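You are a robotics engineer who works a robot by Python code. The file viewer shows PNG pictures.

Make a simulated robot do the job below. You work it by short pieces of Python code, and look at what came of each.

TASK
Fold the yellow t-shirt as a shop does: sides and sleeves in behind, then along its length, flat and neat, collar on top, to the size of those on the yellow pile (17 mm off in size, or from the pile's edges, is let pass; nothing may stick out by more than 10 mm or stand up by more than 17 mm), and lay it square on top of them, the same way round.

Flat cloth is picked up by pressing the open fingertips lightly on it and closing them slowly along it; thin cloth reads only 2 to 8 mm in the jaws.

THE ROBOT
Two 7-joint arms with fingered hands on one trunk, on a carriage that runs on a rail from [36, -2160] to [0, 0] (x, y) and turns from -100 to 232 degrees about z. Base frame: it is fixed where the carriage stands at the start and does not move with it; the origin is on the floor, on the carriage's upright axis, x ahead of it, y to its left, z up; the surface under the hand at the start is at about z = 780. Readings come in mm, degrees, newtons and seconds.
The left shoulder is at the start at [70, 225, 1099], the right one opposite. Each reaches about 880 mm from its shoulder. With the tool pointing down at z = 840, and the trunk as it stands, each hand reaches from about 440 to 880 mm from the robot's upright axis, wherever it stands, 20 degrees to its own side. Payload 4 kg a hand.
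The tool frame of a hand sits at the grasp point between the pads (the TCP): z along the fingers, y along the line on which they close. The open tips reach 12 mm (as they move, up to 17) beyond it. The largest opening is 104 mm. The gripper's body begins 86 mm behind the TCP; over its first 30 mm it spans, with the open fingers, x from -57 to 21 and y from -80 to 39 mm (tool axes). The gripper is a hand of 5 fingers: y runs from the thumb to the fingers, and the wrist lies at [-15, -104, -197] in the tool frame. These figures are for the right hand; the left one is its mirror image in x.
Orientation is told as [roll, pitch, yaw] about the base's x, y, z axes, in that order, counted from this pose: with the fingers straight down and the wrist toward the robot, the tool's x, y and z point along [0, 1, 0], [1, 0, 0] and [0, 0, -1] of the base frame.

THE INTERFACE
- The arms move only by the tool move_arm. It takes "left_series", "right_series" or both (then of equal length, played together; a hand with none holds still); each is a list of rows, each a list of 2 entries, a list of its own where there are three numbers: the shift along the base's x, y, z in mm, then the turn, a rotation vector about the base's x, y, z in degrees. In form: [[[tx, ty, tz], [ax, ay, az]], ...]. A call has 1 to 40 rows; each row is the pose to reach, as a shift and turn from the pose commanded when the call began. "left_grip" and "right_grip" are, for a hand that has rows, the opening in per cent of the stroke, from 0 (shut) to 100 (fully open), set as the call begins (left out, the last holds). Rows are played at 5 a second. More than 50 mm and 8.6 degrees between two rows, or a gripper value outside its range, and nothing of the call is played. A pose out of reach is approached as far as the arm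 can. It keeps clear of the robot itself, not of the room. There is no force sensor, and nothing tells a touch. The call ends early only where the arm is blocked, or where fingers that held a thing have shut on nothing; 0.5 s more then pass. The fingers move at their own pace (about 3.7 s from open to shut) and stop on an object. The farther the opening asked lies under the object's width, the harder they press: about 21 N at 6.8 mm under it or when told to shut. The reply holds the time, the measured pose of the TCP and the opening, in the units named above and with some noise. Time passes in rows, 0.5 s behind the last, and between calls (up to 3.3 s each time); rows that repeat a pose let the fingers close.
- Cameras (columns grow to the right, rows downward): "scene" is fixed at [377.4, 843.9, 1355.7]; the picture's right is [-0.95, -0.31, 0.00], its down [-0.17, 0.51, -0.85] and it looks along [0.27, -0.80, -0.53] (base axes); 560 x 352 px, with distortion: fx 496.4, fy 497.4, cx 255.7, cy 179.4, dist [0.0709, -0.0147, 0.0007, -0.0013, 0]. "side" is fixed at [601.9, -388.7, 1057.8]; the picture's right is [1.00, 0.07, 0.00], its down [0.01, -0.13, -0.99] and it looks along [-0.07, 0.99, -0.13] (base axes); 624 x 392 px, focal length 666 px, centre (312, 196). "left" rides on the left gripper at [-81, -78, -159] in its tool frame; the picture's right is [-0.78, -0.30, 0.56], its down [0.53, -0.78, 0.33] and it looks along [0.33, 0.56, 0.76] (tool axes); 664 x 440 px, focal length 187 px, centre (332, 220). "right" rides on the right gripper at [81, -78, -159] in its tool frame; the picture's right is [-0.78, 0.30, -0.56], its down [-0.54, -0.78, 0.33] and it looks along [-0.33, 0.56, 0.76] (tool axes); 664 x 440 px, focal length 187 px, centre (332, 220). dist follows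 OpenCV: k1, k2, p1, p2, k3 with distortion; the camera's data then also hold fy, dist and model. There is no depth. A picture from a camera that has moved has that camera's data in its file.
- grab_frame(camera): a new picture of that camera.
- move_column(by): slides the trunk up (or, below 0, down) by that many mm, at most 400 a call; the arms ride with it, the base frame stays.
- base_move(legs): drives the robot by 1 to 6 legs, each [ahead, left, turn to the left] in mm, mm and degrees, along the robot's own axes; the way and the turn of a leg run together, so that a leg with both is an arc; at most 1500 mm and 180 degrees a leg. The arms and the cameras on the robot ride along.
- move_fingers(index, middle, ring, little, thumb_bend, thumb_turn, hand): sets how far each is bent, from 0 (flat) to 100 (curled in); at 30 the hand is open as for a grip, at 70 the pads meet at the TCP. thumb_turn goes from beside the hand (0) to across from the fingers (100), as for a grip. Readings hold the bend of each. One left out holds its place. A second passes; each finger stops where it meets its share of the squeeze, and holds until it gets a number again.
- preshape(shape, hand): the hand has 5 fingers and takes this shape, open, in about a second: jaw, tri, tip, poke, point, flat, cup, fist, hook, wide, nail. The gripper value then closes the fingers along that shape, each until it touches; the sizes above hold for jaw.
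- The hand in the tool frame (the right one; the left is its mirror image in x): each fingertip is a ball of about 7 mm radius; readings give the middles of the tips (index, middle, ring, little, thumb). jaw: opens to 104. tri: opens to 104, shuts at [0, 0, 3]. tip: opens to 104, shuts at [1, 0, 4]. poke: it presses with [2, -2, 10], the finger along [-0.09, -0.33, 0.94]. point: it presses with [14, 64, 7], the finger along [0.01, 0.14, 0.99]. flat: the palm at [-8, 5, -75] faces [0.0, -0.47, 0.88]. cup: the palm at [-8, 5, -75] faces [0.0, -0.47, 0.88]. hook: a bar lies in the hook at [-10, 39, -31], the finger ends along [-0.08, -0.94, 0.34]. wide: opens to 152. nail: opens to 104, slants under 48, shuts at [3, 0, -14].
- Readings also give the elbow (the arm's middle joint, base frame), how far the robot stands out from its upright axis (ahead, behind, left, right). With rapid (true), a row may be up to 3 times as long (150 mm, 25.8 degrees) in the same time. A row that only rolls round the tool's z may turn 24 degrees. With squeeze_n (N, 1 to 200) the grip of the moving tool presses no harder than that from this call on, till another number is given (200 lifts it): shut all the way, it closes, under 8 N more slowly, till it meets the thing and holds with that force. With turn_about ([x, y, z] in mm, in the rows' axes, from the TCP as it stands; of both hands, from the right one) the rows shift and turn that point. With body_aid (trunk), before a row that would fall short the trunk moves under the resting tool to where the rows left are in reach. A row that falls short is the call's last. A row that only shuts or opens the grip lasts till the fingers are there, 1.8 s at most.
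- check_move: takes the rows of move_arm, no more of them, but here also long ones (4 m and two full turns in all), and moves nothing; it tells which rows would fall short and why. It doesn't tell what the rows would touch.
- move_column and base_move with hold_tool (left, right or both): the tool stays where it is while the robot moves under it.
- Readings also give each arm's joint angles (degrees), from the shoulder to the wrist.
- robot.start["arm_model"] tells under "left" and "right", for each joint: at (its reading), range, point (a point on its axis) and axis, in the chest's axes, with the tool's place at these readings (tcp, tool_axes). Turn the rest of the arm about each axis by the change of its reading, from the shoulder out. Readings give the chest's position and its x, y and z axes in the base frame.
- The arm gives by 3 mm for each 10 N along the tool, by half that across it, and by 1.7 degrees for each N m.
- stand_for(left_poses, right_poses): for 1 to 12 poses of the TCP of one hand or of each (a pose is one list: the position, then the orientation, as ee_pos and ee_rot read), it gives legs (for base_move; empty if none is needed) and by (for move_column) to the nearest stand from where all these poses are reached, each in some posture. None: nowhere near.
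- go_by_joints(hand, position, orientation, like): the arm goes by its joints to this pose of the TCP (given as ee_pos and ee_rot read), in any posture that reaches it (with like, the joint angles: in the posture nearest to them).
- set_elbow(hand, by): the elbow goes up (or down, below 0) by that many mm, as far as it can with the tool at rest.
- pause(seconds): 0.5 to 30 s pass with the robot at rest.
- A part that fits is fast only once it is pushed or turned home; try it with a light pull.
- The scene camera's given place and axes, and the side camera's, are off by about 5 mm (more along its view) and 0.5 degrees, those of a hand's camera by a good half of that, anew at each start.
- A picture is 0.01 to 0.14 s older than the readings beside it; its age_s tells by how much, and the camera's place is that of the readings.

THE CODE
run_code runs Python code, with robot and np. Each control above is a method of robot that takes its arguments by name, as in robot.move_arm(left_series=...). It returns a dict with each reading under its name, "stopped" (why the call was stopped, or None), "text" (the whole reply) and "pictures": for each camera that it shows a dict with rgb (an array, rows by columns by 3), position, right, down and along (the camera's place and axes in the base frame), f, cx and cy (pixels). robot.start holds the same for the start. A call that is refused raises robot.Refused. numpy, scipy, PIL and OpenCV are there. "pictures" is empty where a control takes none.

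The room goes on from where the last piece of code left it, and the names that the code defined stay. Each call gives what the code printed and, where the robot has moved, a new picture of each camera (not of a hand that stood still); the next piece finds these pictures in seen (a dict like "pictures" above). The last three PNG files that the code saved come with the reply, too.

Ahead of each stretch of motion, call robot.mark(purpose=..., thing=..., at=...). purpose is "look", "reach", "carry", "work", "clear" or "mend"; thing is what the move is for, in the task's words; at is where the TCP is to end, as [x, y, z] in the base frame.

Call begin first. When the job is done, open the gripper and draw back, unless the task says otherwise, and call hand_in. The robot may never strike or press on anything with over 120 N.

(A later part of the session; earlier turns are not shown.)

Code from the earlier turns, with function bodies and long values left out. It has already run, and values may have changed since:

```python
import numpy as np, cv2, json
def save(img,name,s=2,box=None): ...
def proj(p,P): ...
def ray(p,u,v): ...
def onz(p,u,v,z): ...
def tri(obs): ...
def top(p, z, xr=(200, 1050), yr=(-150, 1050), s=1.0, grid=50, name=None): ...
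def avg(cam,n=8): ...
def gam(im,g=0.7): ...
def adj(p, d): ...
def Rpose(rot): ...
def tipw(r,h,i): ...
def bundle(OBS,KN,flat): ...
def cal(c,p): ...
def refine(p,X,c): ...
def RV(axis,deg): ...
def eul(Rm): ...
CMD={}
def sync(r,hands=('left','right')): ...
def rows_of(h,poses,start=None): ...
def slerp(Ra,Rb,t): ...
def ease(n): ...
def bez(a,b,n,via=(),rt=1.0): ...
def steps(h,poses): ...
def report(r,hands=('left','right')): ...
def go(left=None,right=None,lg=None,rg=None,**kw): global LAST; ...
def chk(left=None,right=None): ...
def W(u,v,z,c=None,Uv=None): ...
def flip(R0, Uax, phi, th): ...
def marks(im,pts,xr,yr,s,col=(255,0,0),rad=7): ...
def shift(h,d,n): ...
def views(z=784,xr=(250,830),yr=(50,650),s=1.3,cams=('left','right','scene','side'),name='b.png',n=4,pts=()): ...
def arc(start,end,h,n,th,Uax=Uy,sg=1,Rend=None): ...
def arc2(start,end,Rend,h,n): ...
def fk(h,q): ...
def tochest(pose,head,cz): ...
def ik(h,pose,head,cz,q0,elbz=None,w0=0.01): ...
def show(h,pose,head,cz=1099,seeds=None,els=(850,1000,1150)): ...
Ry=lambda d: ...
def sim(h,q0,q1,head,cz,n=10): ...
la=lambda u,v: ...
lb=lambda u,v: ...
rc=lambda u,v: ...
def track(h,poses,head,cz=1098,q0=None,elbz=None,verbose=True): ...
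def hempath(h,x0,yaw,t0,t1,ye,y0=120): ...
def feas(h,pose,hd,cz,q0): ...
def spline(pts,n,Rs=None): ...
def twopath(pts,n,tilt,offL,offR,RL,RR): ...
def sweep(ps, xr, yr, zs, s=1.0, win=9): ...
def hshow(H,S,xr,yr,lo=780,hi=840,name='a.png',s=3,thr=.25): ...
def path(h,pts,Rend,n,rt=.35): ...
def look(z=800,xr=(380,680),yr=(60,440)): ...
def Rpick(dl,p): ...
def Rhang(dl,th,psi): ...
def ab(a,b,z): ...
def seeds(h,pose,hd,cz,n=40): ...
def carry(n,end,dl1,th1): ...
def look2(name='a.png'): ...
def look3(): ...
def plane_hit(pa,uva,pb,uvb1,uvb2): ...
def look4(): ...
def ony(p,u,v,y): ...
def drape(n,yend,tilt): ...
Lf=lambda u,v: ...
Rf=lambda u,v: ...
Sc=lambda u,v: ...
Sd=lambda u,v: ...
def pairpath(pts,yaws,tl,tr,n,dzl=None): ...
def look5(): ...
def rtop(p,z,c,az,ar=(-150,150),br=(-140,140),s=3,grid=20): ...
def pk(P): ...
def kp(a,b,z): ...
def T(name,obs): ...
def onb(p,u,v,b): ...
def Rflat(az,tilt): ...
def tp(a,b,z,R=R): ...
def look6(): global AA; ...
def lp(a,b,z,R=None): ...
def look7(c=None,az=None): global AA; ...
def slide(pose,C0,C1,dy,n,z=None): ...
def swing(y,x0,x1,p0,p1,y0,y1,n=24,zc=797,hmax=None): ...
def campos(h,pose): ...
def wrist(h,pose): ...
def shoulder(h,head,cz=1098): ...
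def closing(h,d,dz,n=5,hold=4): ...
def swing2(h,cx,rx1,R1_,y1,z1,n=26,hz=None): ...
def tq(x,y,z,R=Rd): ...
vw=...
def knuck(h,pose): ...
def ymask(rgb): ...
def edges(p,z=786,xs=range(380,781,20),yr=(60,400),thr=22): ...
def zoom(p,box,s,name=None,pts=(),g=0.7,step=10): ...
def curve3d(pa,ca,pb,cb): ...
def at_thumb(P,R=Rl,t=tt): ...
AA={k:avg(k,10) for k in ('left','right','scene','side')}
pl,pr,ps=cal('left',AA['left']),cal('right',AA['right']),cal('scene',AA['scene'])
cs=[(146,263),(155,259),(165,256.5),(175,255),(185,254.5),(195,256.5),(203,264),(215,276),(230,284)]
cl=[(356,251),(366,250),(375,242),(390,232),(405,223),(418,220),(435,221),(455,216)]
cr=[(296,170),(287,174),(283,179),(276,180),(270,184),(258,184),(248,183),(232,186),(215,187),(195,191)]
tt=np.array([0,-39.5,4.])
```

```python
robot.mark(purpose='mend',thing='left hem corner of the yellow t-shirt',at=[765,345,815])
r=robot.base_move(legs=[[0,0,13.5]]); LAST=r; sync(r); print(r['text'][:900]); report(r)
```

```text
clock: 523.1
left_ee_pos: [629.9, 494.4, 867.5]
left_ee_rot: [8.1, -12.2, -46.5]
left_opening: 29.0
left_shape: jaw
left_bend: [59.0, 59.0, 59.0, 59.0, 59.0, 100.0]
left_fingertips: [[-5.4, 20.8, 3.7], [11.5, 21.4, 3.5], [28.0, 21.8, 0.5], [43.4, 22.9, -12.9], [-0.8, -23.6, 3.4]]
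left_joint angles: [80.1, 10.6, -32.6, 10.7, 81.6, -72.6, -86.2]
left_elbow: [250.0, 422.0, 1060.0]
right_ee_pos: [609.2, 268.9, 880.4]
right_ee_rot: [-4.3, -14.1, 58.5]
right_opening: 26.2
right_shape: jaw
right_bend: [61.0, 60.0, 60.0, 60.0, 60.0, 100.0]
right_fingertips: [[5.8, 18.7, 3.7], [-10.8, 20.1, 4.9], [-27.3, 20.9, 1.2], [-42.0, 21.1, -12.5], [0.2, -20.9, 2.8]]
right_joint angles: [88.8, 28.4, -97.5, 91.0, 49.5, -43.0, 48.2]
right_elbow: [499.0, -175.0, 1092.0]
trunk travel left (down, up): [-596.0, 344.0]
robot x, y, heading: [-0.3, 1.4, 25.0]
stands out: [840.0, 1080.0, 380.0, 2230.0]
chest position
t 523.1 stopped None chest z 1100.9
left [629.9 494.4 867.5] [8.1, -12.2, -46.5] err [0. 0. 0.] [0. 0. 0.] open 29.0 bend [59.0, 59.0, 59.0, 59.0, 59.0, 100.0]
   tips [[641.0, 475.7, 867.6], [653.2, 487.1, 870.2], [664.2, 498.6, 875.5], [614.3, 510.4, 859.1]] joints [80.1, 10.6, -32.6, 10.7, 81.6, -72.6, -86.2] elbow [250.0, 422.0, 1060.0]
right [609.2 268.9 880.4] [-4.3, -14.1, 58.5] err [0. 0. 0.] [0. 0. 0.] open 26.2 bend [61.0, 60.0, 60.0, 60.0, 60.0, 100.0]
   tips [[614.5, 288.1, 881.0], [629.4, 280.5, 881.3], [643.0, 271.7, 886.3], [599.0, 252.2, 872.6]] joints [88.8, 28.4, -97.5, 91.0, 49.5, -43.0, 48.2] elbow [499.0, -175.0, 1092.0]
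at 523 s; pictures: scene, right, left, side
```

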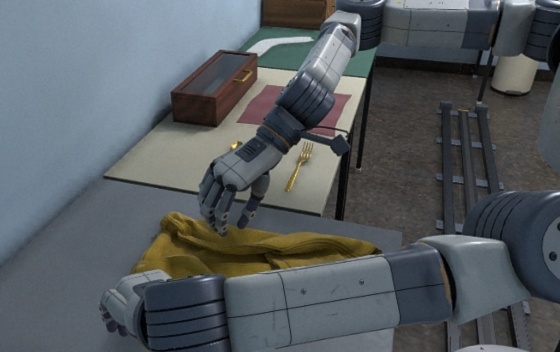

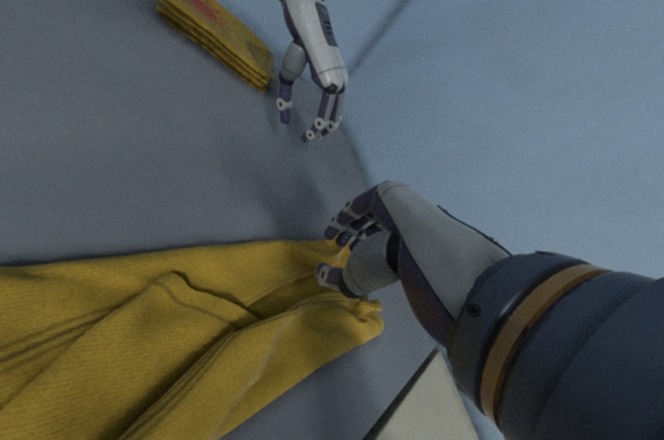

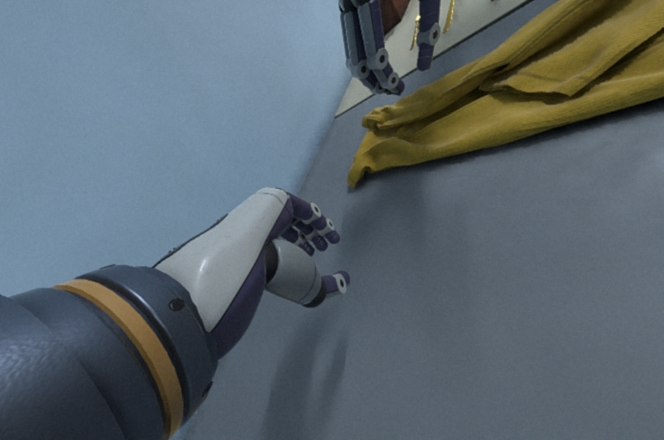

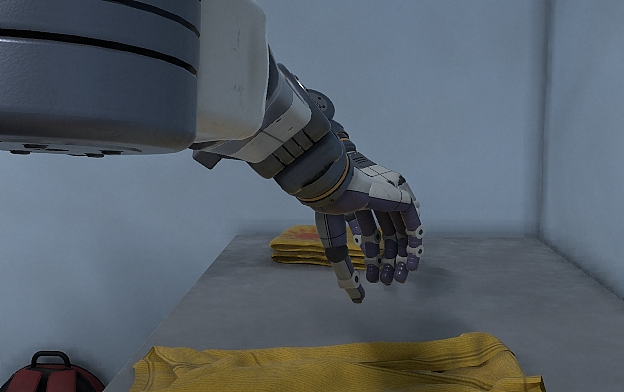

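```python
Rr=Rpose([-10,-32,70]); tt=np.array([0,-34,3.5])
a=(np.array([748,280,793.])-Rr@tt,Rr)
right=bez(CMD['right'],a,10,via=[a[0]+np.array([-15,-5,55])])
b=(np.array([754,312,793.])-Rr@tt,Rr)
r=chk(None,right+bez(a,b,4))
if 'every row is in reach' in r['text']:
    r=go(None,right,rg=50)
    AA={k:avg(k,6) for k in ('left','right','scene','side')}
    zoom(AA['right'],(230,170,390,310),8,'a.png');zoom(AA['left'],(320,90,440,210),8,'b.png')
```

```text
every row is in reach
right fingertips at the last pose, as now bent (base frame): [[764.0, 357.0, 820.0], [780.0, 350.0, 823.0], [794.0, 342.0, 828.0], [803.0, 332.0, 842.0], [758.0, 322.0, 800.0]]
["right joints allow a turn about the tool's z of: [0.0, 0.0]"]
t 525.4 stopped None chest z 1101.4
right [756.5 305.4 813.5] [-9.6, -31.9, 69.9] err [-0.2 -0.2 -0.4] [0.  0.4 0.1] open 51.4 bend [50.0, 50.0, 50.0, 50.0, 50.0, 100.0]
   tips [[761.5, 336.1, 827.1], [777.2, 327.9, 829.2], [791.9, 320.6, 835.8], [747.5, 279.3, 792.7]] joints [69.1, 16.4, -78.1, 46.0, 105.1, -13.0, -44.3] elbow [473.0, -113.0, 987.0]
at 526 s; pictures: scene, right, side, a.png, b.png
```

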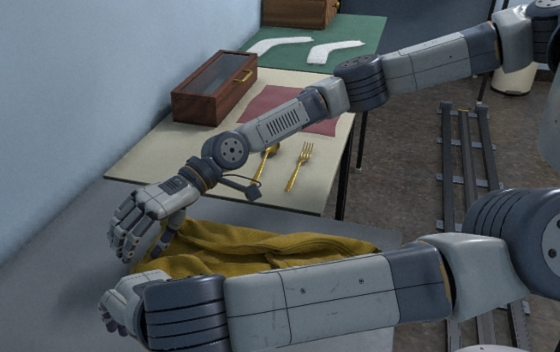

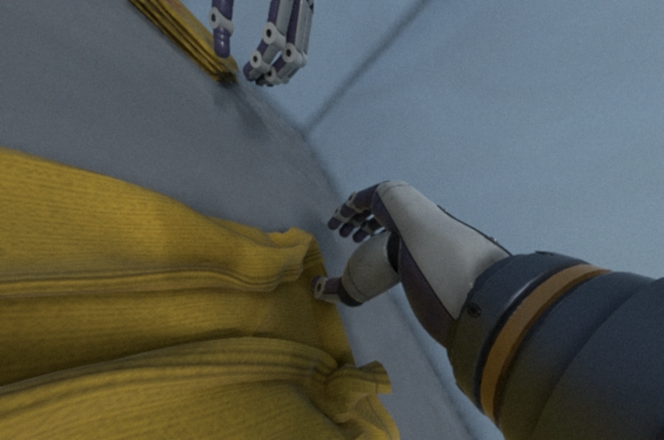

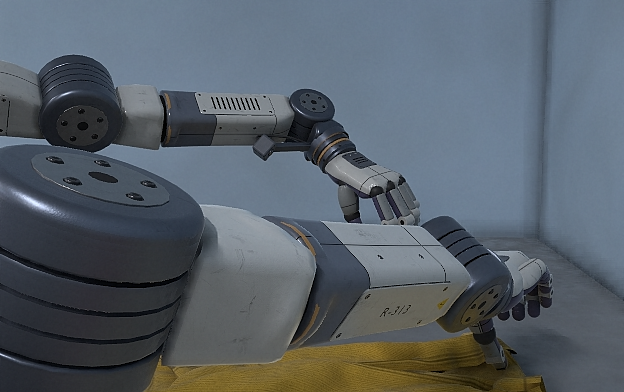

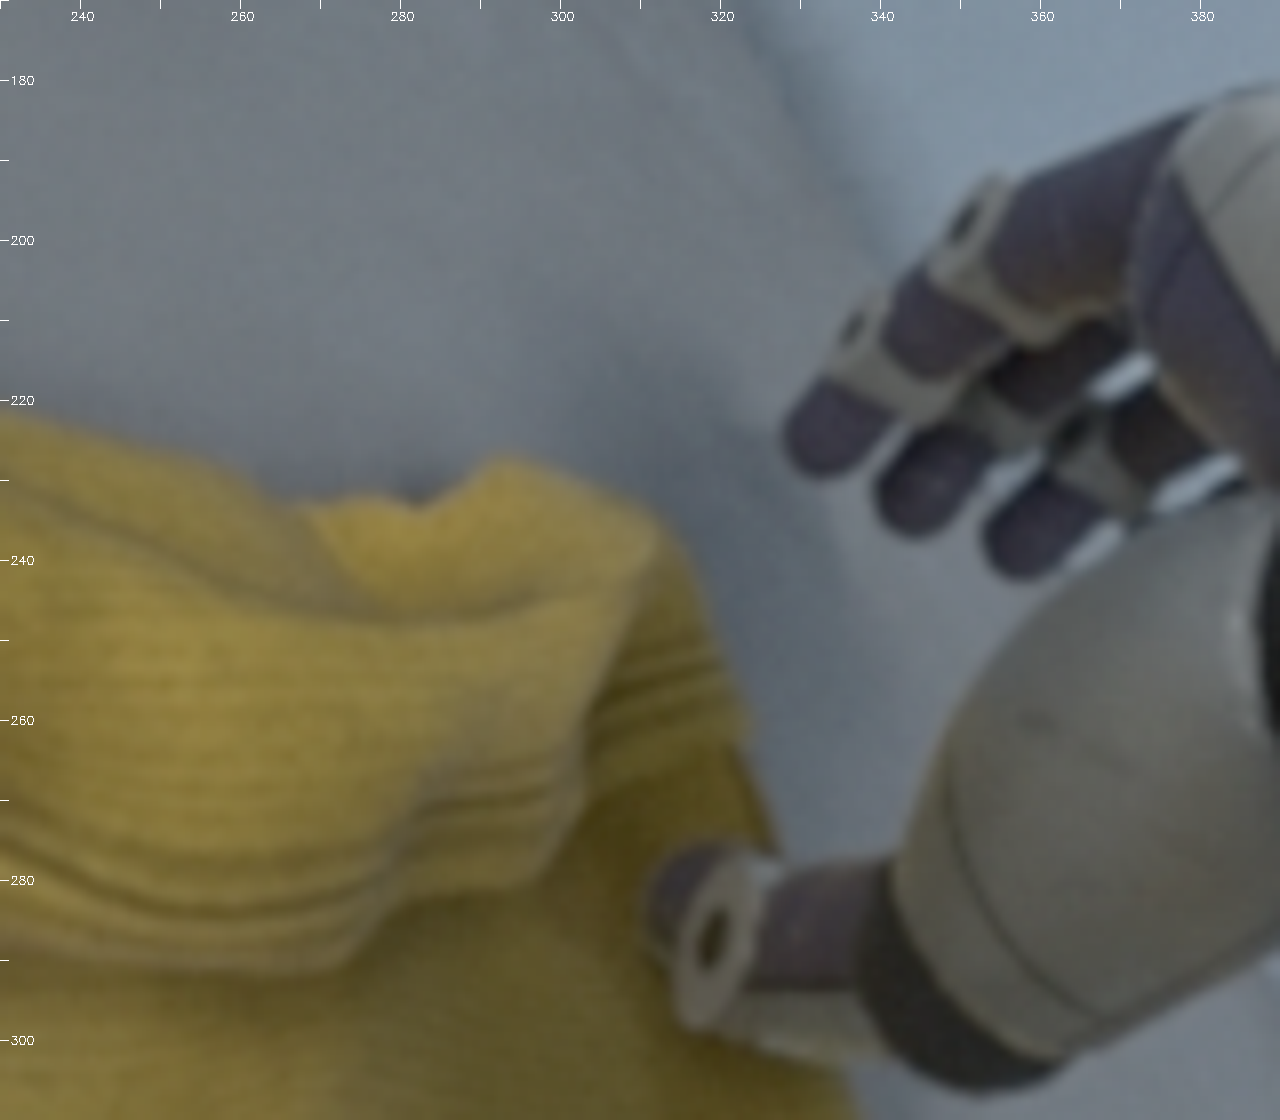

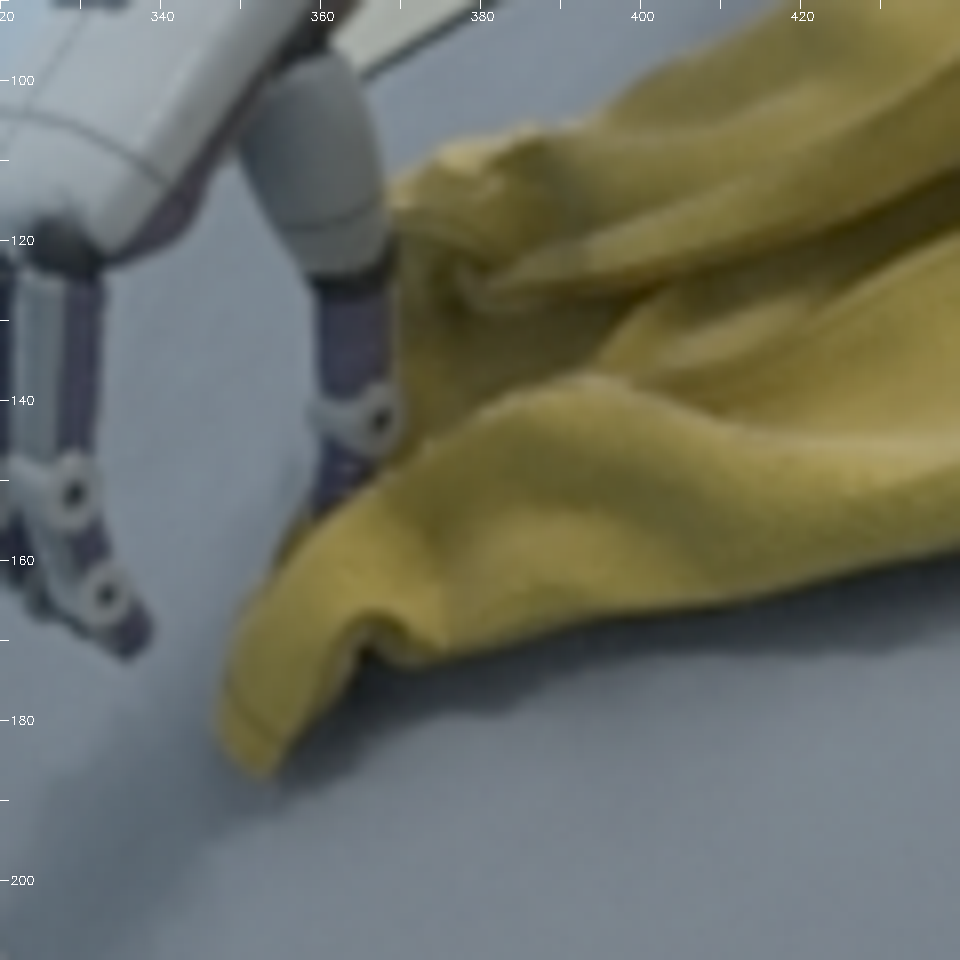

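```python
pr2=cal('right',AA['right'])
for a_,b_ in (((323.5,263),(296.5,172)),((303,271),(286,175.5)),((296,280),(283,179.5)),((272,291),(271.5,184.5)),((320,251),(294,164))):
    print(tri([(pr2,*a_),(pr,*b_)]))
print(tri([(pr2,323.5,263),(pl,356,251)]))
for z in (788,792,796): print(z,[onz(pr2,u,v,z).round() for u,v in((323.5,263),(313,266),(303,271),(296,280),(272,291))])
print(proj(pr2,tipw(r,'right',4)))
```

```text
(array([748.85551438, 294.17876996, 804.57924483]), [array([-0. ,  2.3]), array([-0.2, -1.2])])
(array([734.25272058, 293.38573231, 789.85179792]), [array([-0.2,  0.5]), array([ 0. , -0.3])])
(array([724.53469651, 284.22531217, 787.94395288]), [array([ 0., -0.]), array([-0.,  0.])])
(array([692.40262676, 268.37181449, 792.22614447]), [array([-0.7,  0.3]), array([ 0.3, -0.1])])
(array([750.35258395, 310.51816247, 805.36175796]), [array([0.1, 0.7]), array([-0.1, -0.4])])
(array([762.36840055, 304.44314804, 797.59400773]), [array([0.2, 0. ]), array([0.2, 0.1])])
788 [array([778., 314., 788.]), array([755., 305., 788.]), array([737., 296., 788.]), array([724., 284., 788.]), array([697., 271., 788.])]
792 [array([771., 310., 792.]), array([750., 301., 792.]), array([732., 292., 792.]), array([720., 281., 792.]), array([693., 269., 792.])]
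796 [array([765., 306., 796.]), array([744., 298., 796.]), array([727., 289., 796.]), array([715., 278., 796.]), array([690., 266., 796.])]
[318.37427008 285.27079098]
at 526 s; pictures: none, as the robot has not moved
```

```python
b=(np.array([756,309,791.3])-Rr@tt,Rr)
right=bez(CMD['right'],b,5,via=[CMD['right'][0]+np.array([8,8,-2])])
r=chk(None,right)
if 'every row is in reach' in r['text']:
    r=go(None,right)
    A1=avg('right',3)
    p,R=CMD['right']; q=np.array([754,315,798.])-R@np.array([0,-8,3.])
    right=[(p+(q-p)*i/9,R) for i in range(1,10)]+[(q,R)]*3
    r=go(None,right,rg=0)
    AA={k:avg(k,4) for k in ('left','right','scene','side')}
    zoom(A1,(250,190,390,310),7,'c.png');zoom(AA['right'],(230,170,390,310),7,'a.png');zoom(AA['left'],(320,90,440,210),8,'b.png')
```

```text
every row is in reach
right fingertips at the last pose, as now bent (base frame): [[770.0, 365.0, 825.0], [786.0, 358.0, 828.0], [800.0, 350.0, 834.0], [809.0, 340.0, 847.0], [756.0, 309.0, 792.0]]
["right joints allow a turn about the tool's z of: [0.0, 0.0]"]
t 527.0 stopped None chest z 1101.4
right [764.7 334.2 812.1] [-9.8, -31.9, 70.0] err [ 0.  -0.4 -0.1] [-0.   0.2  0.1] open 51.4 bend [50.0, 50.0, 50.0, 50.0, 50.0, 100.0]
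   tips [[769.7, 364.9, 825.6], [785.4, 356.7, 827.9], [800.1, 349.4, 834.5], [755.8, 308.1, 791.3]] joints [68.1, 7.3, -68.0, 32.4, 109.2, -17.7, -58.9] elbow [457.0, -62.0, 981.0]
["right joints allow a turn about the tool's z of: [0.0, 0.0]"]
t 529.9 stopped None chest z 1101.4
right [755.8 320.  804.5] [-9.8, -31.9, 70.0] err [ 0.5 -0.1 -0.2] [-0.   0.2  0.1] open 0.0 bend [70.0, 71.0, 72.0, 72.0, 70.0, 100.0]
   tips [[753.0, 326.5, 802.3], [767.6, 317.4, 802.5], [780.2, 308.7, 808.6], [756.3, 317.1, 798.8]] joints [67.3, 12.4, -73.3, 40.8, 105.7, -14.3, -50.2] elbow [464.0, -91.0, 977.0]
at 532 s; pictures: scene, right, side, c.png, a.png, b.png
```

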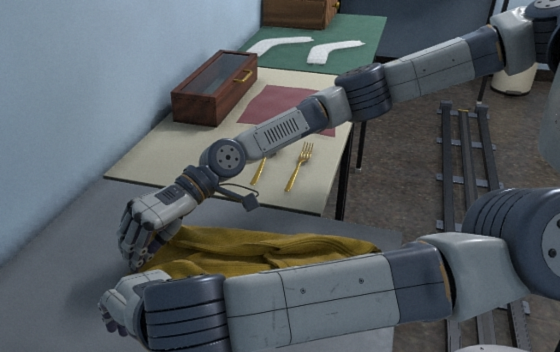

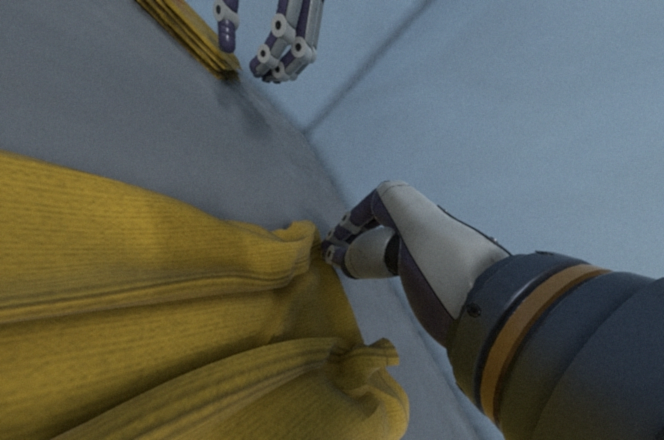

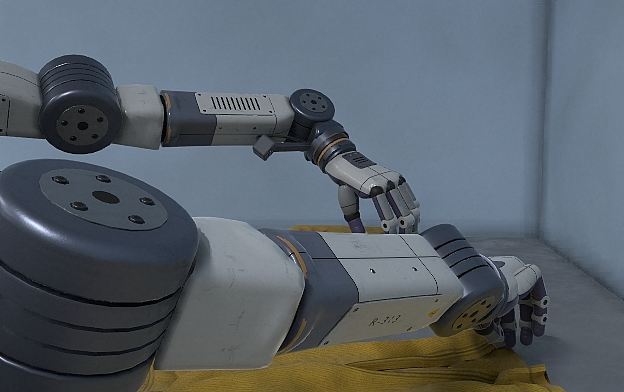

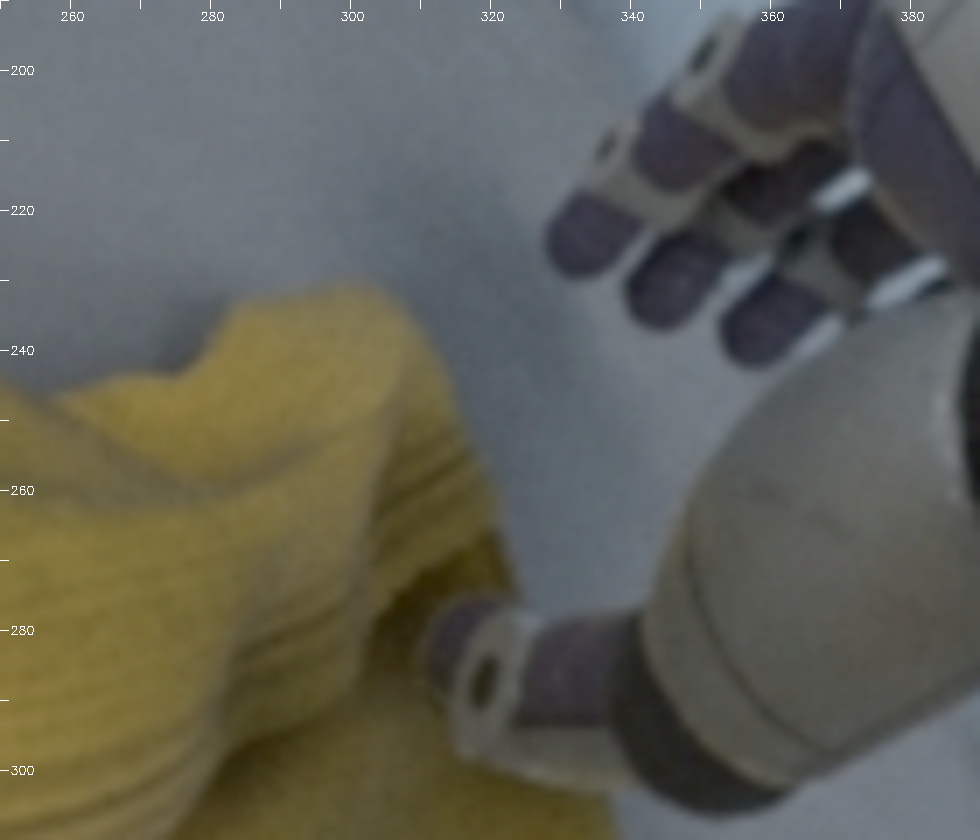

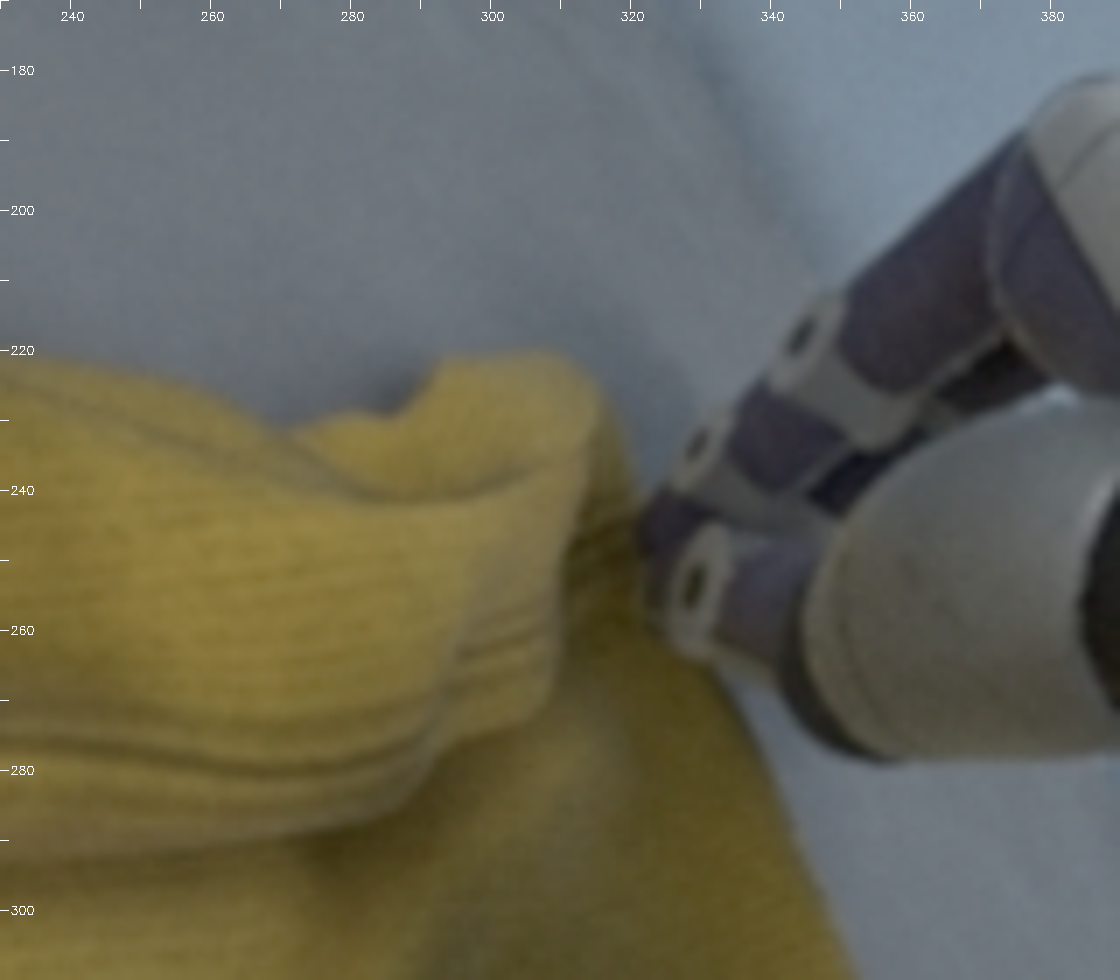

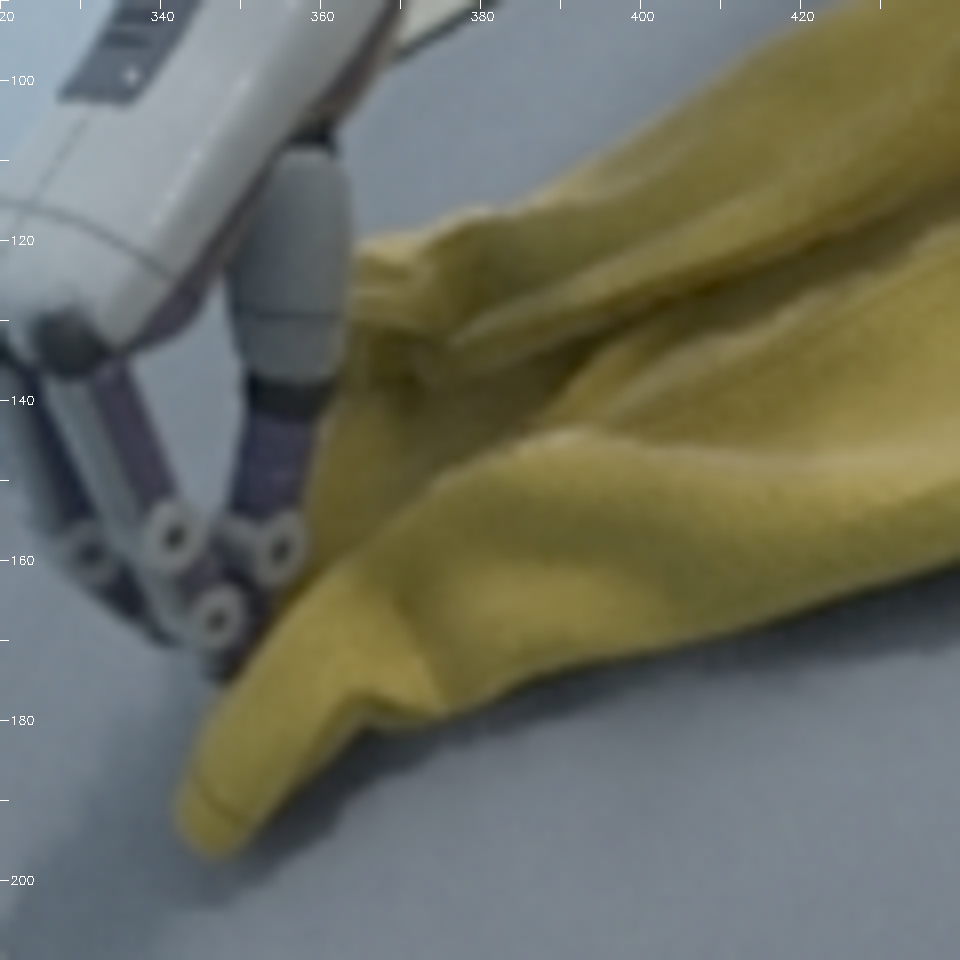

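```python
AA={k:avg(k,8) for k in ('left','right','scene','side')}
vw(786,(450,820),(100,420),2.2,('left','right'),'b.png')
pl,pr2=cal('left',AA['left']),cal('right',AA['right'])
for z in (788,792,796,800): print(z,[onz(pr2,u,v,z).round() for u,v in((321,255),(310,259),(308,272),(292,277),(287,286))])
pa=cal('right',A1)
for a_,b_ in (((310,259),(303,279)),((308,272),(300,288)),((292,277),(281,297)),((315,229),(307,242)),((321,243),(318,254))):
    print(tri([(pr2,*a_),(pa,*b_)]))
print('tip',onz(pl,347,197,787),tri([(pl,347,197),(pr2,294,221)]))
```

```text
788 [array([763., 330., 788.]), array([740., 319., 788.]), array([731., 302., 788.]), array([710., 294., 788.]), array([702., 285., 788.])]
792 [array([756., 325., 792.]), array([734., 315., 792.]), array([726., 299., 792.]), array([705., 291., 792.]), array([698., 283., 792.])]
796 [array([749., 321., 796.]), array([729., 311., 796.]), array([721., 296., 796.]), array([701., 288., 796.]), array([694., 280., 796.])]
800 [array([743., 316., 800.]), array([723., 306., 800.]), array([715., 292., 800.]), array([696., 285., 800.]), array([690., 277., 800.])]
(array([718.79689621, 302.10017018, 804.12155393]), [array([1.4, 0.5]), array([-1.5, -0.5])])
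(array([748.43511286, 313.39667822, 775.1076379 ]), [array([0., 0.]), array([-0., -0.])])
(array([718.47935828, 299.8948385 , 780.02599749]), [array([0.1, 0.1]), array([-0.1, -0.1])])
(array([733.37686168, 339.06452214, 809.18970527]), [array([-0.1, -0.1]), array([0.1, 0.1])])
(array([789.68169944, 362.31038122, 779.54937911]), [array([1.1, 0.3]), array([-1.2, -0.3])])
tip [752.92744687 375.86854254 787.        ] (array([744.62845597, 378.14653486, 786.19226642]), [array([2.8, 1.2]), array([ 4.6, -1.2])])
at 539 s; pictures: b.png
```

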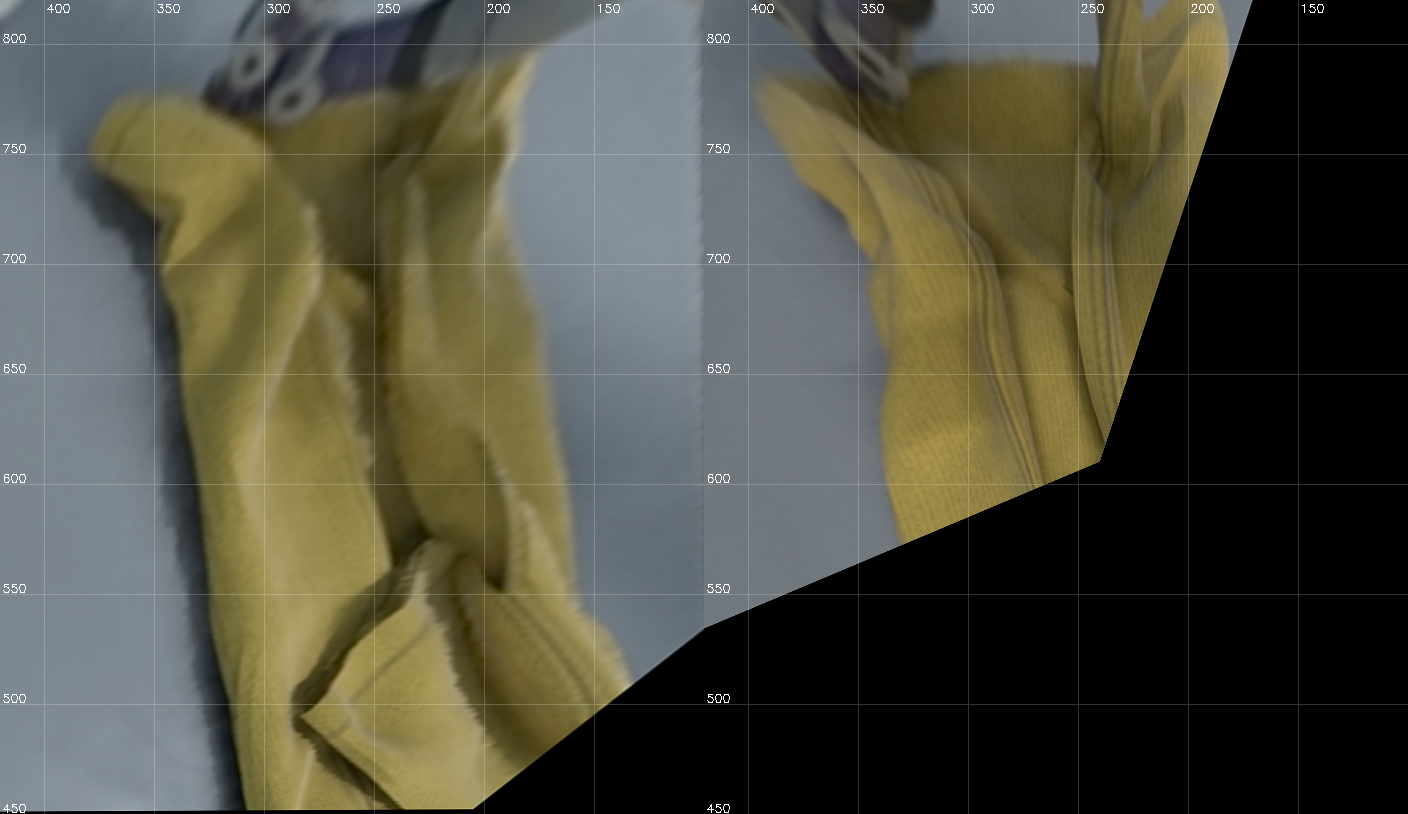

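```python
S=shoulder('right',25)
for rot in ([-12,-22,66],[-14,-24,66],[-12,-26,70],[-16,-20,68]):
    print(rot,round(np.linalg.norm(wrist('right',(np.array([742,341,808.]),Rpose(rot)))-S)))
Rr=Rpose([-13,-24,68]); tt=np.array([0,-26,3.6])
a=(np.array([734,317,795.3])-Rr@tt,Rr); print(a[0],a[0]+Rr@np.array([6,26,3.6]))
right=bez(CMD['right'],a,9,via=[CMD['right'][0]+np.array([0,-3,32]),a[0]+np.array([0,-2,34])])
r=chk(None,right)
if 'every row is in reach' in r['text']:
    r=go(None,right,rg=36)
    AA={k:avg(k,4) for k in ('left','right')}
    zoom(AA['right'],(230,170,390,310),7,'a.png');zoom(AA['left'],(320,100,440,220),8,'b.png')
```

```text
[-12, -22, 66] 632
[-14, -24, 66] 627
[-12, -26, 70] 632
[-16, -20, 68] 632
[741.61240847 338.00317015 809.07962557] [746.5805764  363.74431261 815.21728736]
every row is in reach
right fingertips at the last pose, as now bent (base frame): [[742.0, 345.0, 806.0], [751.0, 335.0, 807.0], [766.0, 325.0, 815.0], [774.0, 316.0, 829.0], [742.0, 337.0, 806.0]]
["right joints allow a turn about the tool's z of: [0.0, 0.0]"]
t 543.5 stopped None chest z 1100.7
right [741.6 337.2 808.9] [-12.9, -24.0, 68.1] err [-0.  -0.8 -0.2] [0.  0.1 0.1] open 38.3 bend [56.0, 56.0, 55.0, 56.0, 55.0, 100.0]
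   tips [[746.7, 362.5, 814.4], [761.2, 355.0, 819.2], [775.8, 347.6, 825.0], [733.2, 314.5, 795.1]] joints [82.1, 9.0, -108.5, 43.4, 83.5, -8.9, 3.4] elbow [476.0, -64.0, 1048.0]
at 544 s; pictures: scene, right, side, a.png, b.png
```

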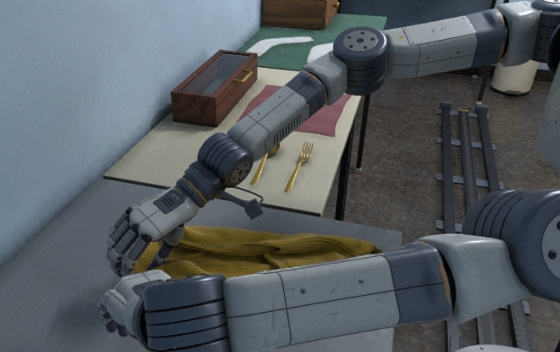

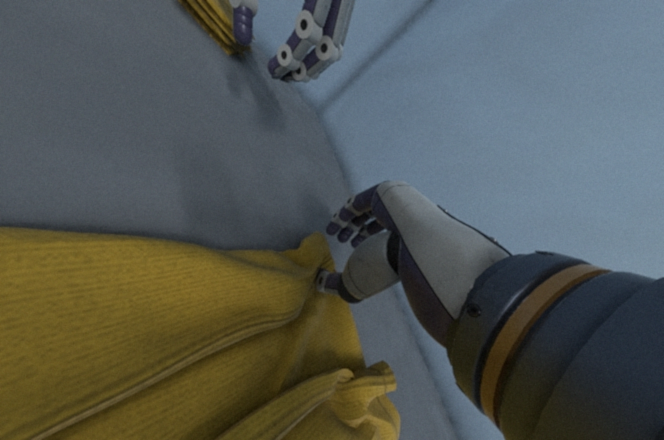

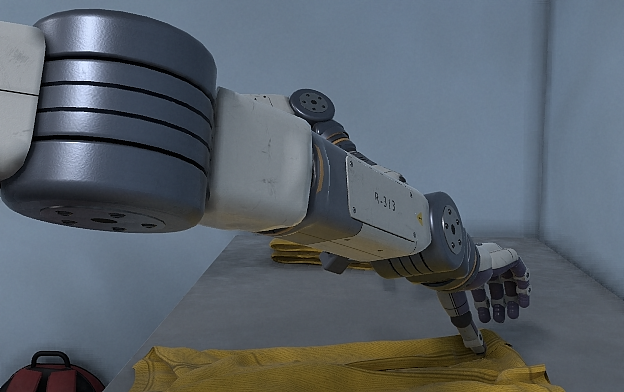

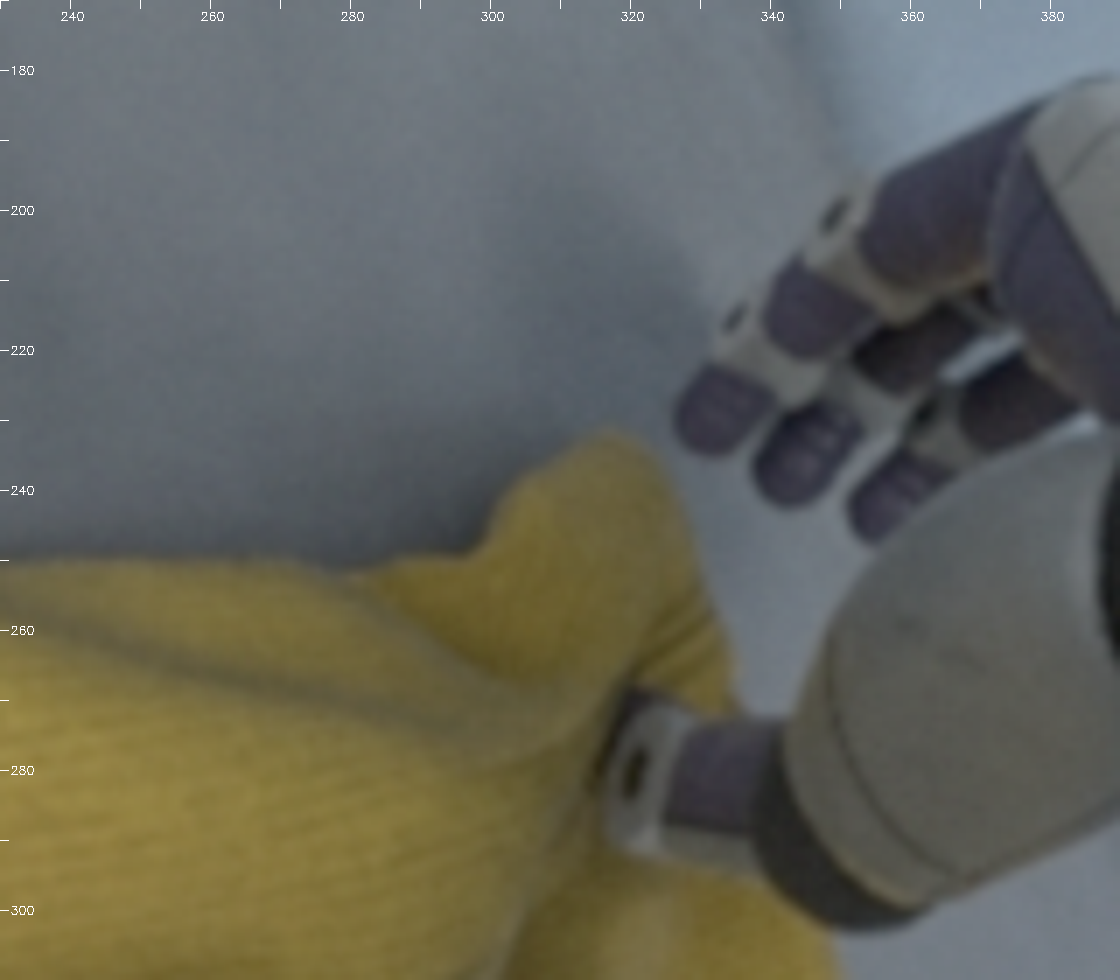

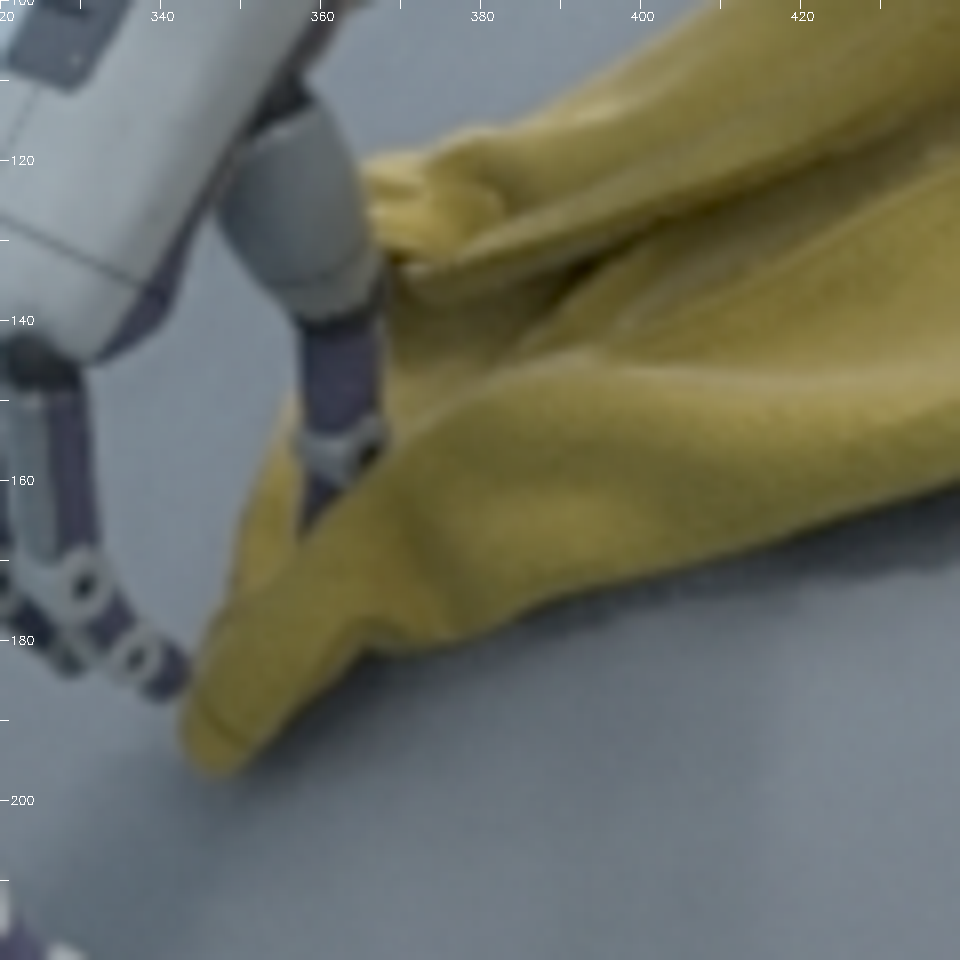

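```python
Rr2=Rpose([-14,-11,66])
a2=(np.array([734,318,795.5])-Rr2@tt,Rr2); print(a2[0],a2[0]+Rr2@np.array([6,26,3.6]),round(np.linalg.norm(wrist('right',a2)-S)))
right=bez(CMD['right'],a2,3)
r=chk(None,right)
if 'every row is in reach' in r['text']:
    r=go(None,right)
    p,R=CMD['right']; q=p+np.array([-2,-3,-2.5])
    right=[(p+(q-p)*i/7,R) for i in range(1,8)]+[(q,R)]*3
    r=go(None,right,rg=0)
    AA={k:avg(k,4) for k in ('left','right')}
    zoom(AA['right'],(230,170,390,310),7,'a.png');zoom(AA['left'],(320,100,440,220),8,'b.png')
```

```text
[743.31414016 341.06113652 803.88992106] [749.55591115 367.25252413 803.99720511] 651
every row is in reach
right fingertips at the last pose, as now bent (base frame): [[749.0, 366.0, 803.0], [764.0, 360.0, 807.0], [779.0, 353.0, 815.0], [788.0, 346.0, 832.0], [733.0, 317.0, 796.0]]
["right joints allow a turn about the tool's z of: [0.0, 0.0]"]
t 544.6 stopped None chest z 1100.7
right [742.8 340.8 804.1] [-13.8, -11.2, 65.8] err [-0.5 -0.3  0.2] [ 0.3  0.1 -0.2] open 38.3 bend [56.0, 56.0, 55.0, 56.0, 55.0, 100.0]
   tips [[749.2, 366.4, 803.8], [763.8, 359.3, 809.0], [778.5, 352.5, 815.2], [732.5, 316.2, 796.1]] joints [81.7, -0.6, -103.1, 27.7, 94.5, -26.7, -13.8] elbow [453.0, -12.0, 1047.0]
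["right joints allow a turn about the tool's z of: [0.0, 0.0]"]
t 548.7 stopped None chest z 1100.7
right [740.9 338.3 801.2] [-13.9, -11.3, 65.8] err [-0.4  0.2 -0.2] [ 0.3 -0.  -0.2] open 0.0 bend [69.0, 71.0, 72.0, 72.0, 70.0, 100.0]
   tips [[739.3, 345.2, 796.0], [750.9, 335.6, 799.0], [765.5, 325.6, 807.5], [739.6, 331.7, 797.0]] joints [81.9, 0.6, -104.4, 30.1, 93.0, -25.9, -11.0] elbow [456.0, -18.0, 1048.0]
at 549 s; pictures: scene, right, side, a.png, b.png
```

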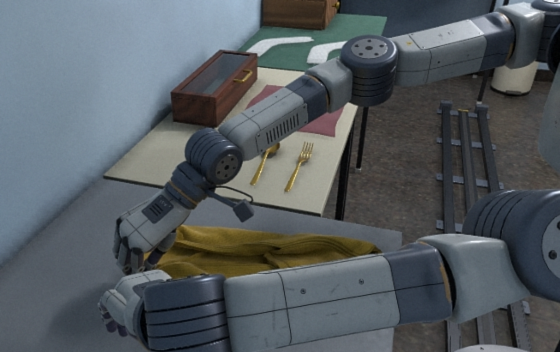

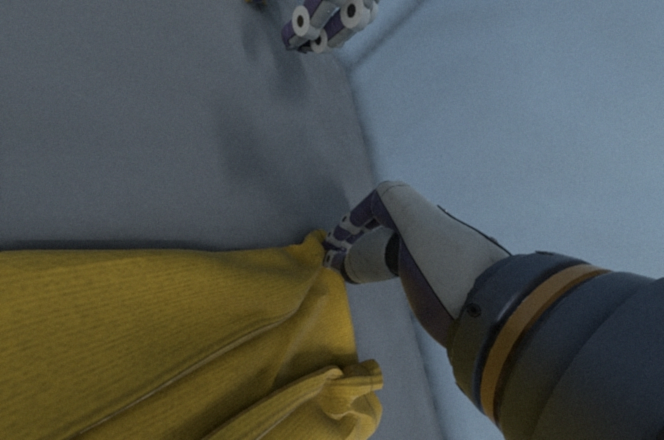

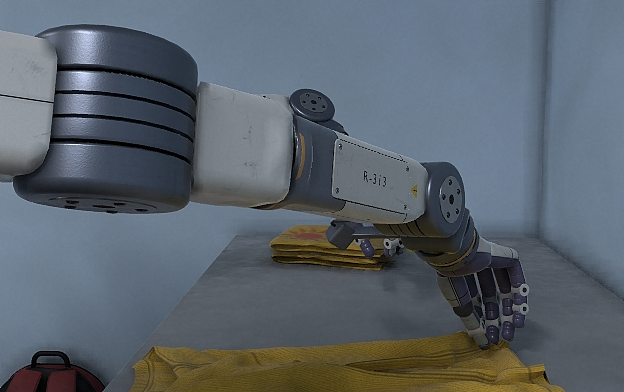

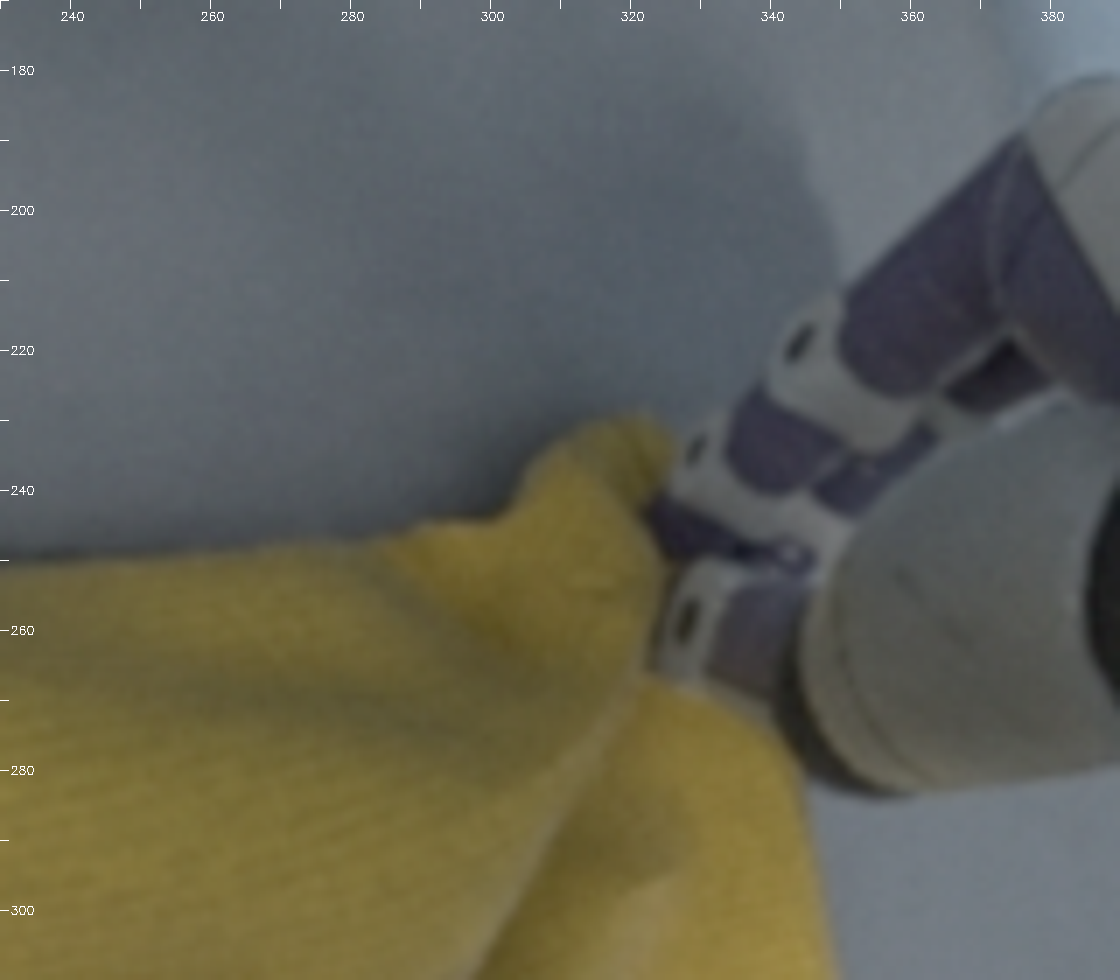

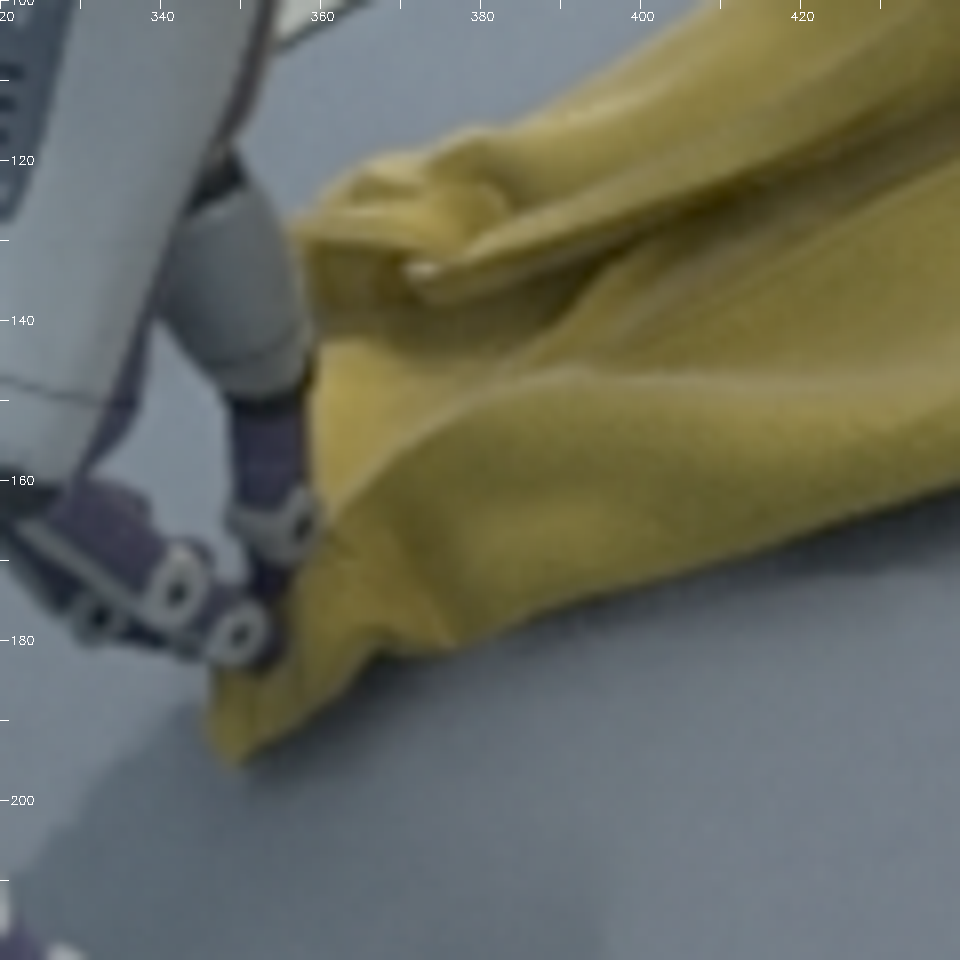

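```python
right=bez(CMD['right'],(np.array([745,340,832.]),Rpose([-14,-13,66])),5)
r=go(None,right)
AA={k:avg(k,4) for k in ('left','right')}
zoom(AA['right'],(230,170,410,330),6,'a.png');zoom(AA['left'],(320,90,440,210),8,'b.png')
```

```text
["right joints allow a turn about the tool's z of: [0.0, 0.0]"]
t 550.1 stopped None chest z 1100.7
right [744.9 339.8 832.2] [-13.8, -13.1, 65.7] err [-0.1 -0.2  0.2] [ 0.2  0.1 -0.3] open 0.0 bend [69.0, 71.0, 72.0, 72.0, 70.0, 100.0]
   tips [[743.4, 346.8, 827.2], [754.9, 337.2, 830.0], [769.4, 326.9, 838.4], [743.7, 333.4, 827.8]] joints [84.7, 2.8, -104.1, 34.3, 91.1, -26.1, -7.4] elbow [464.0, -29.0, 1064.0]
at 550 s; pictures: scene, right, side, a.png, b.png
```

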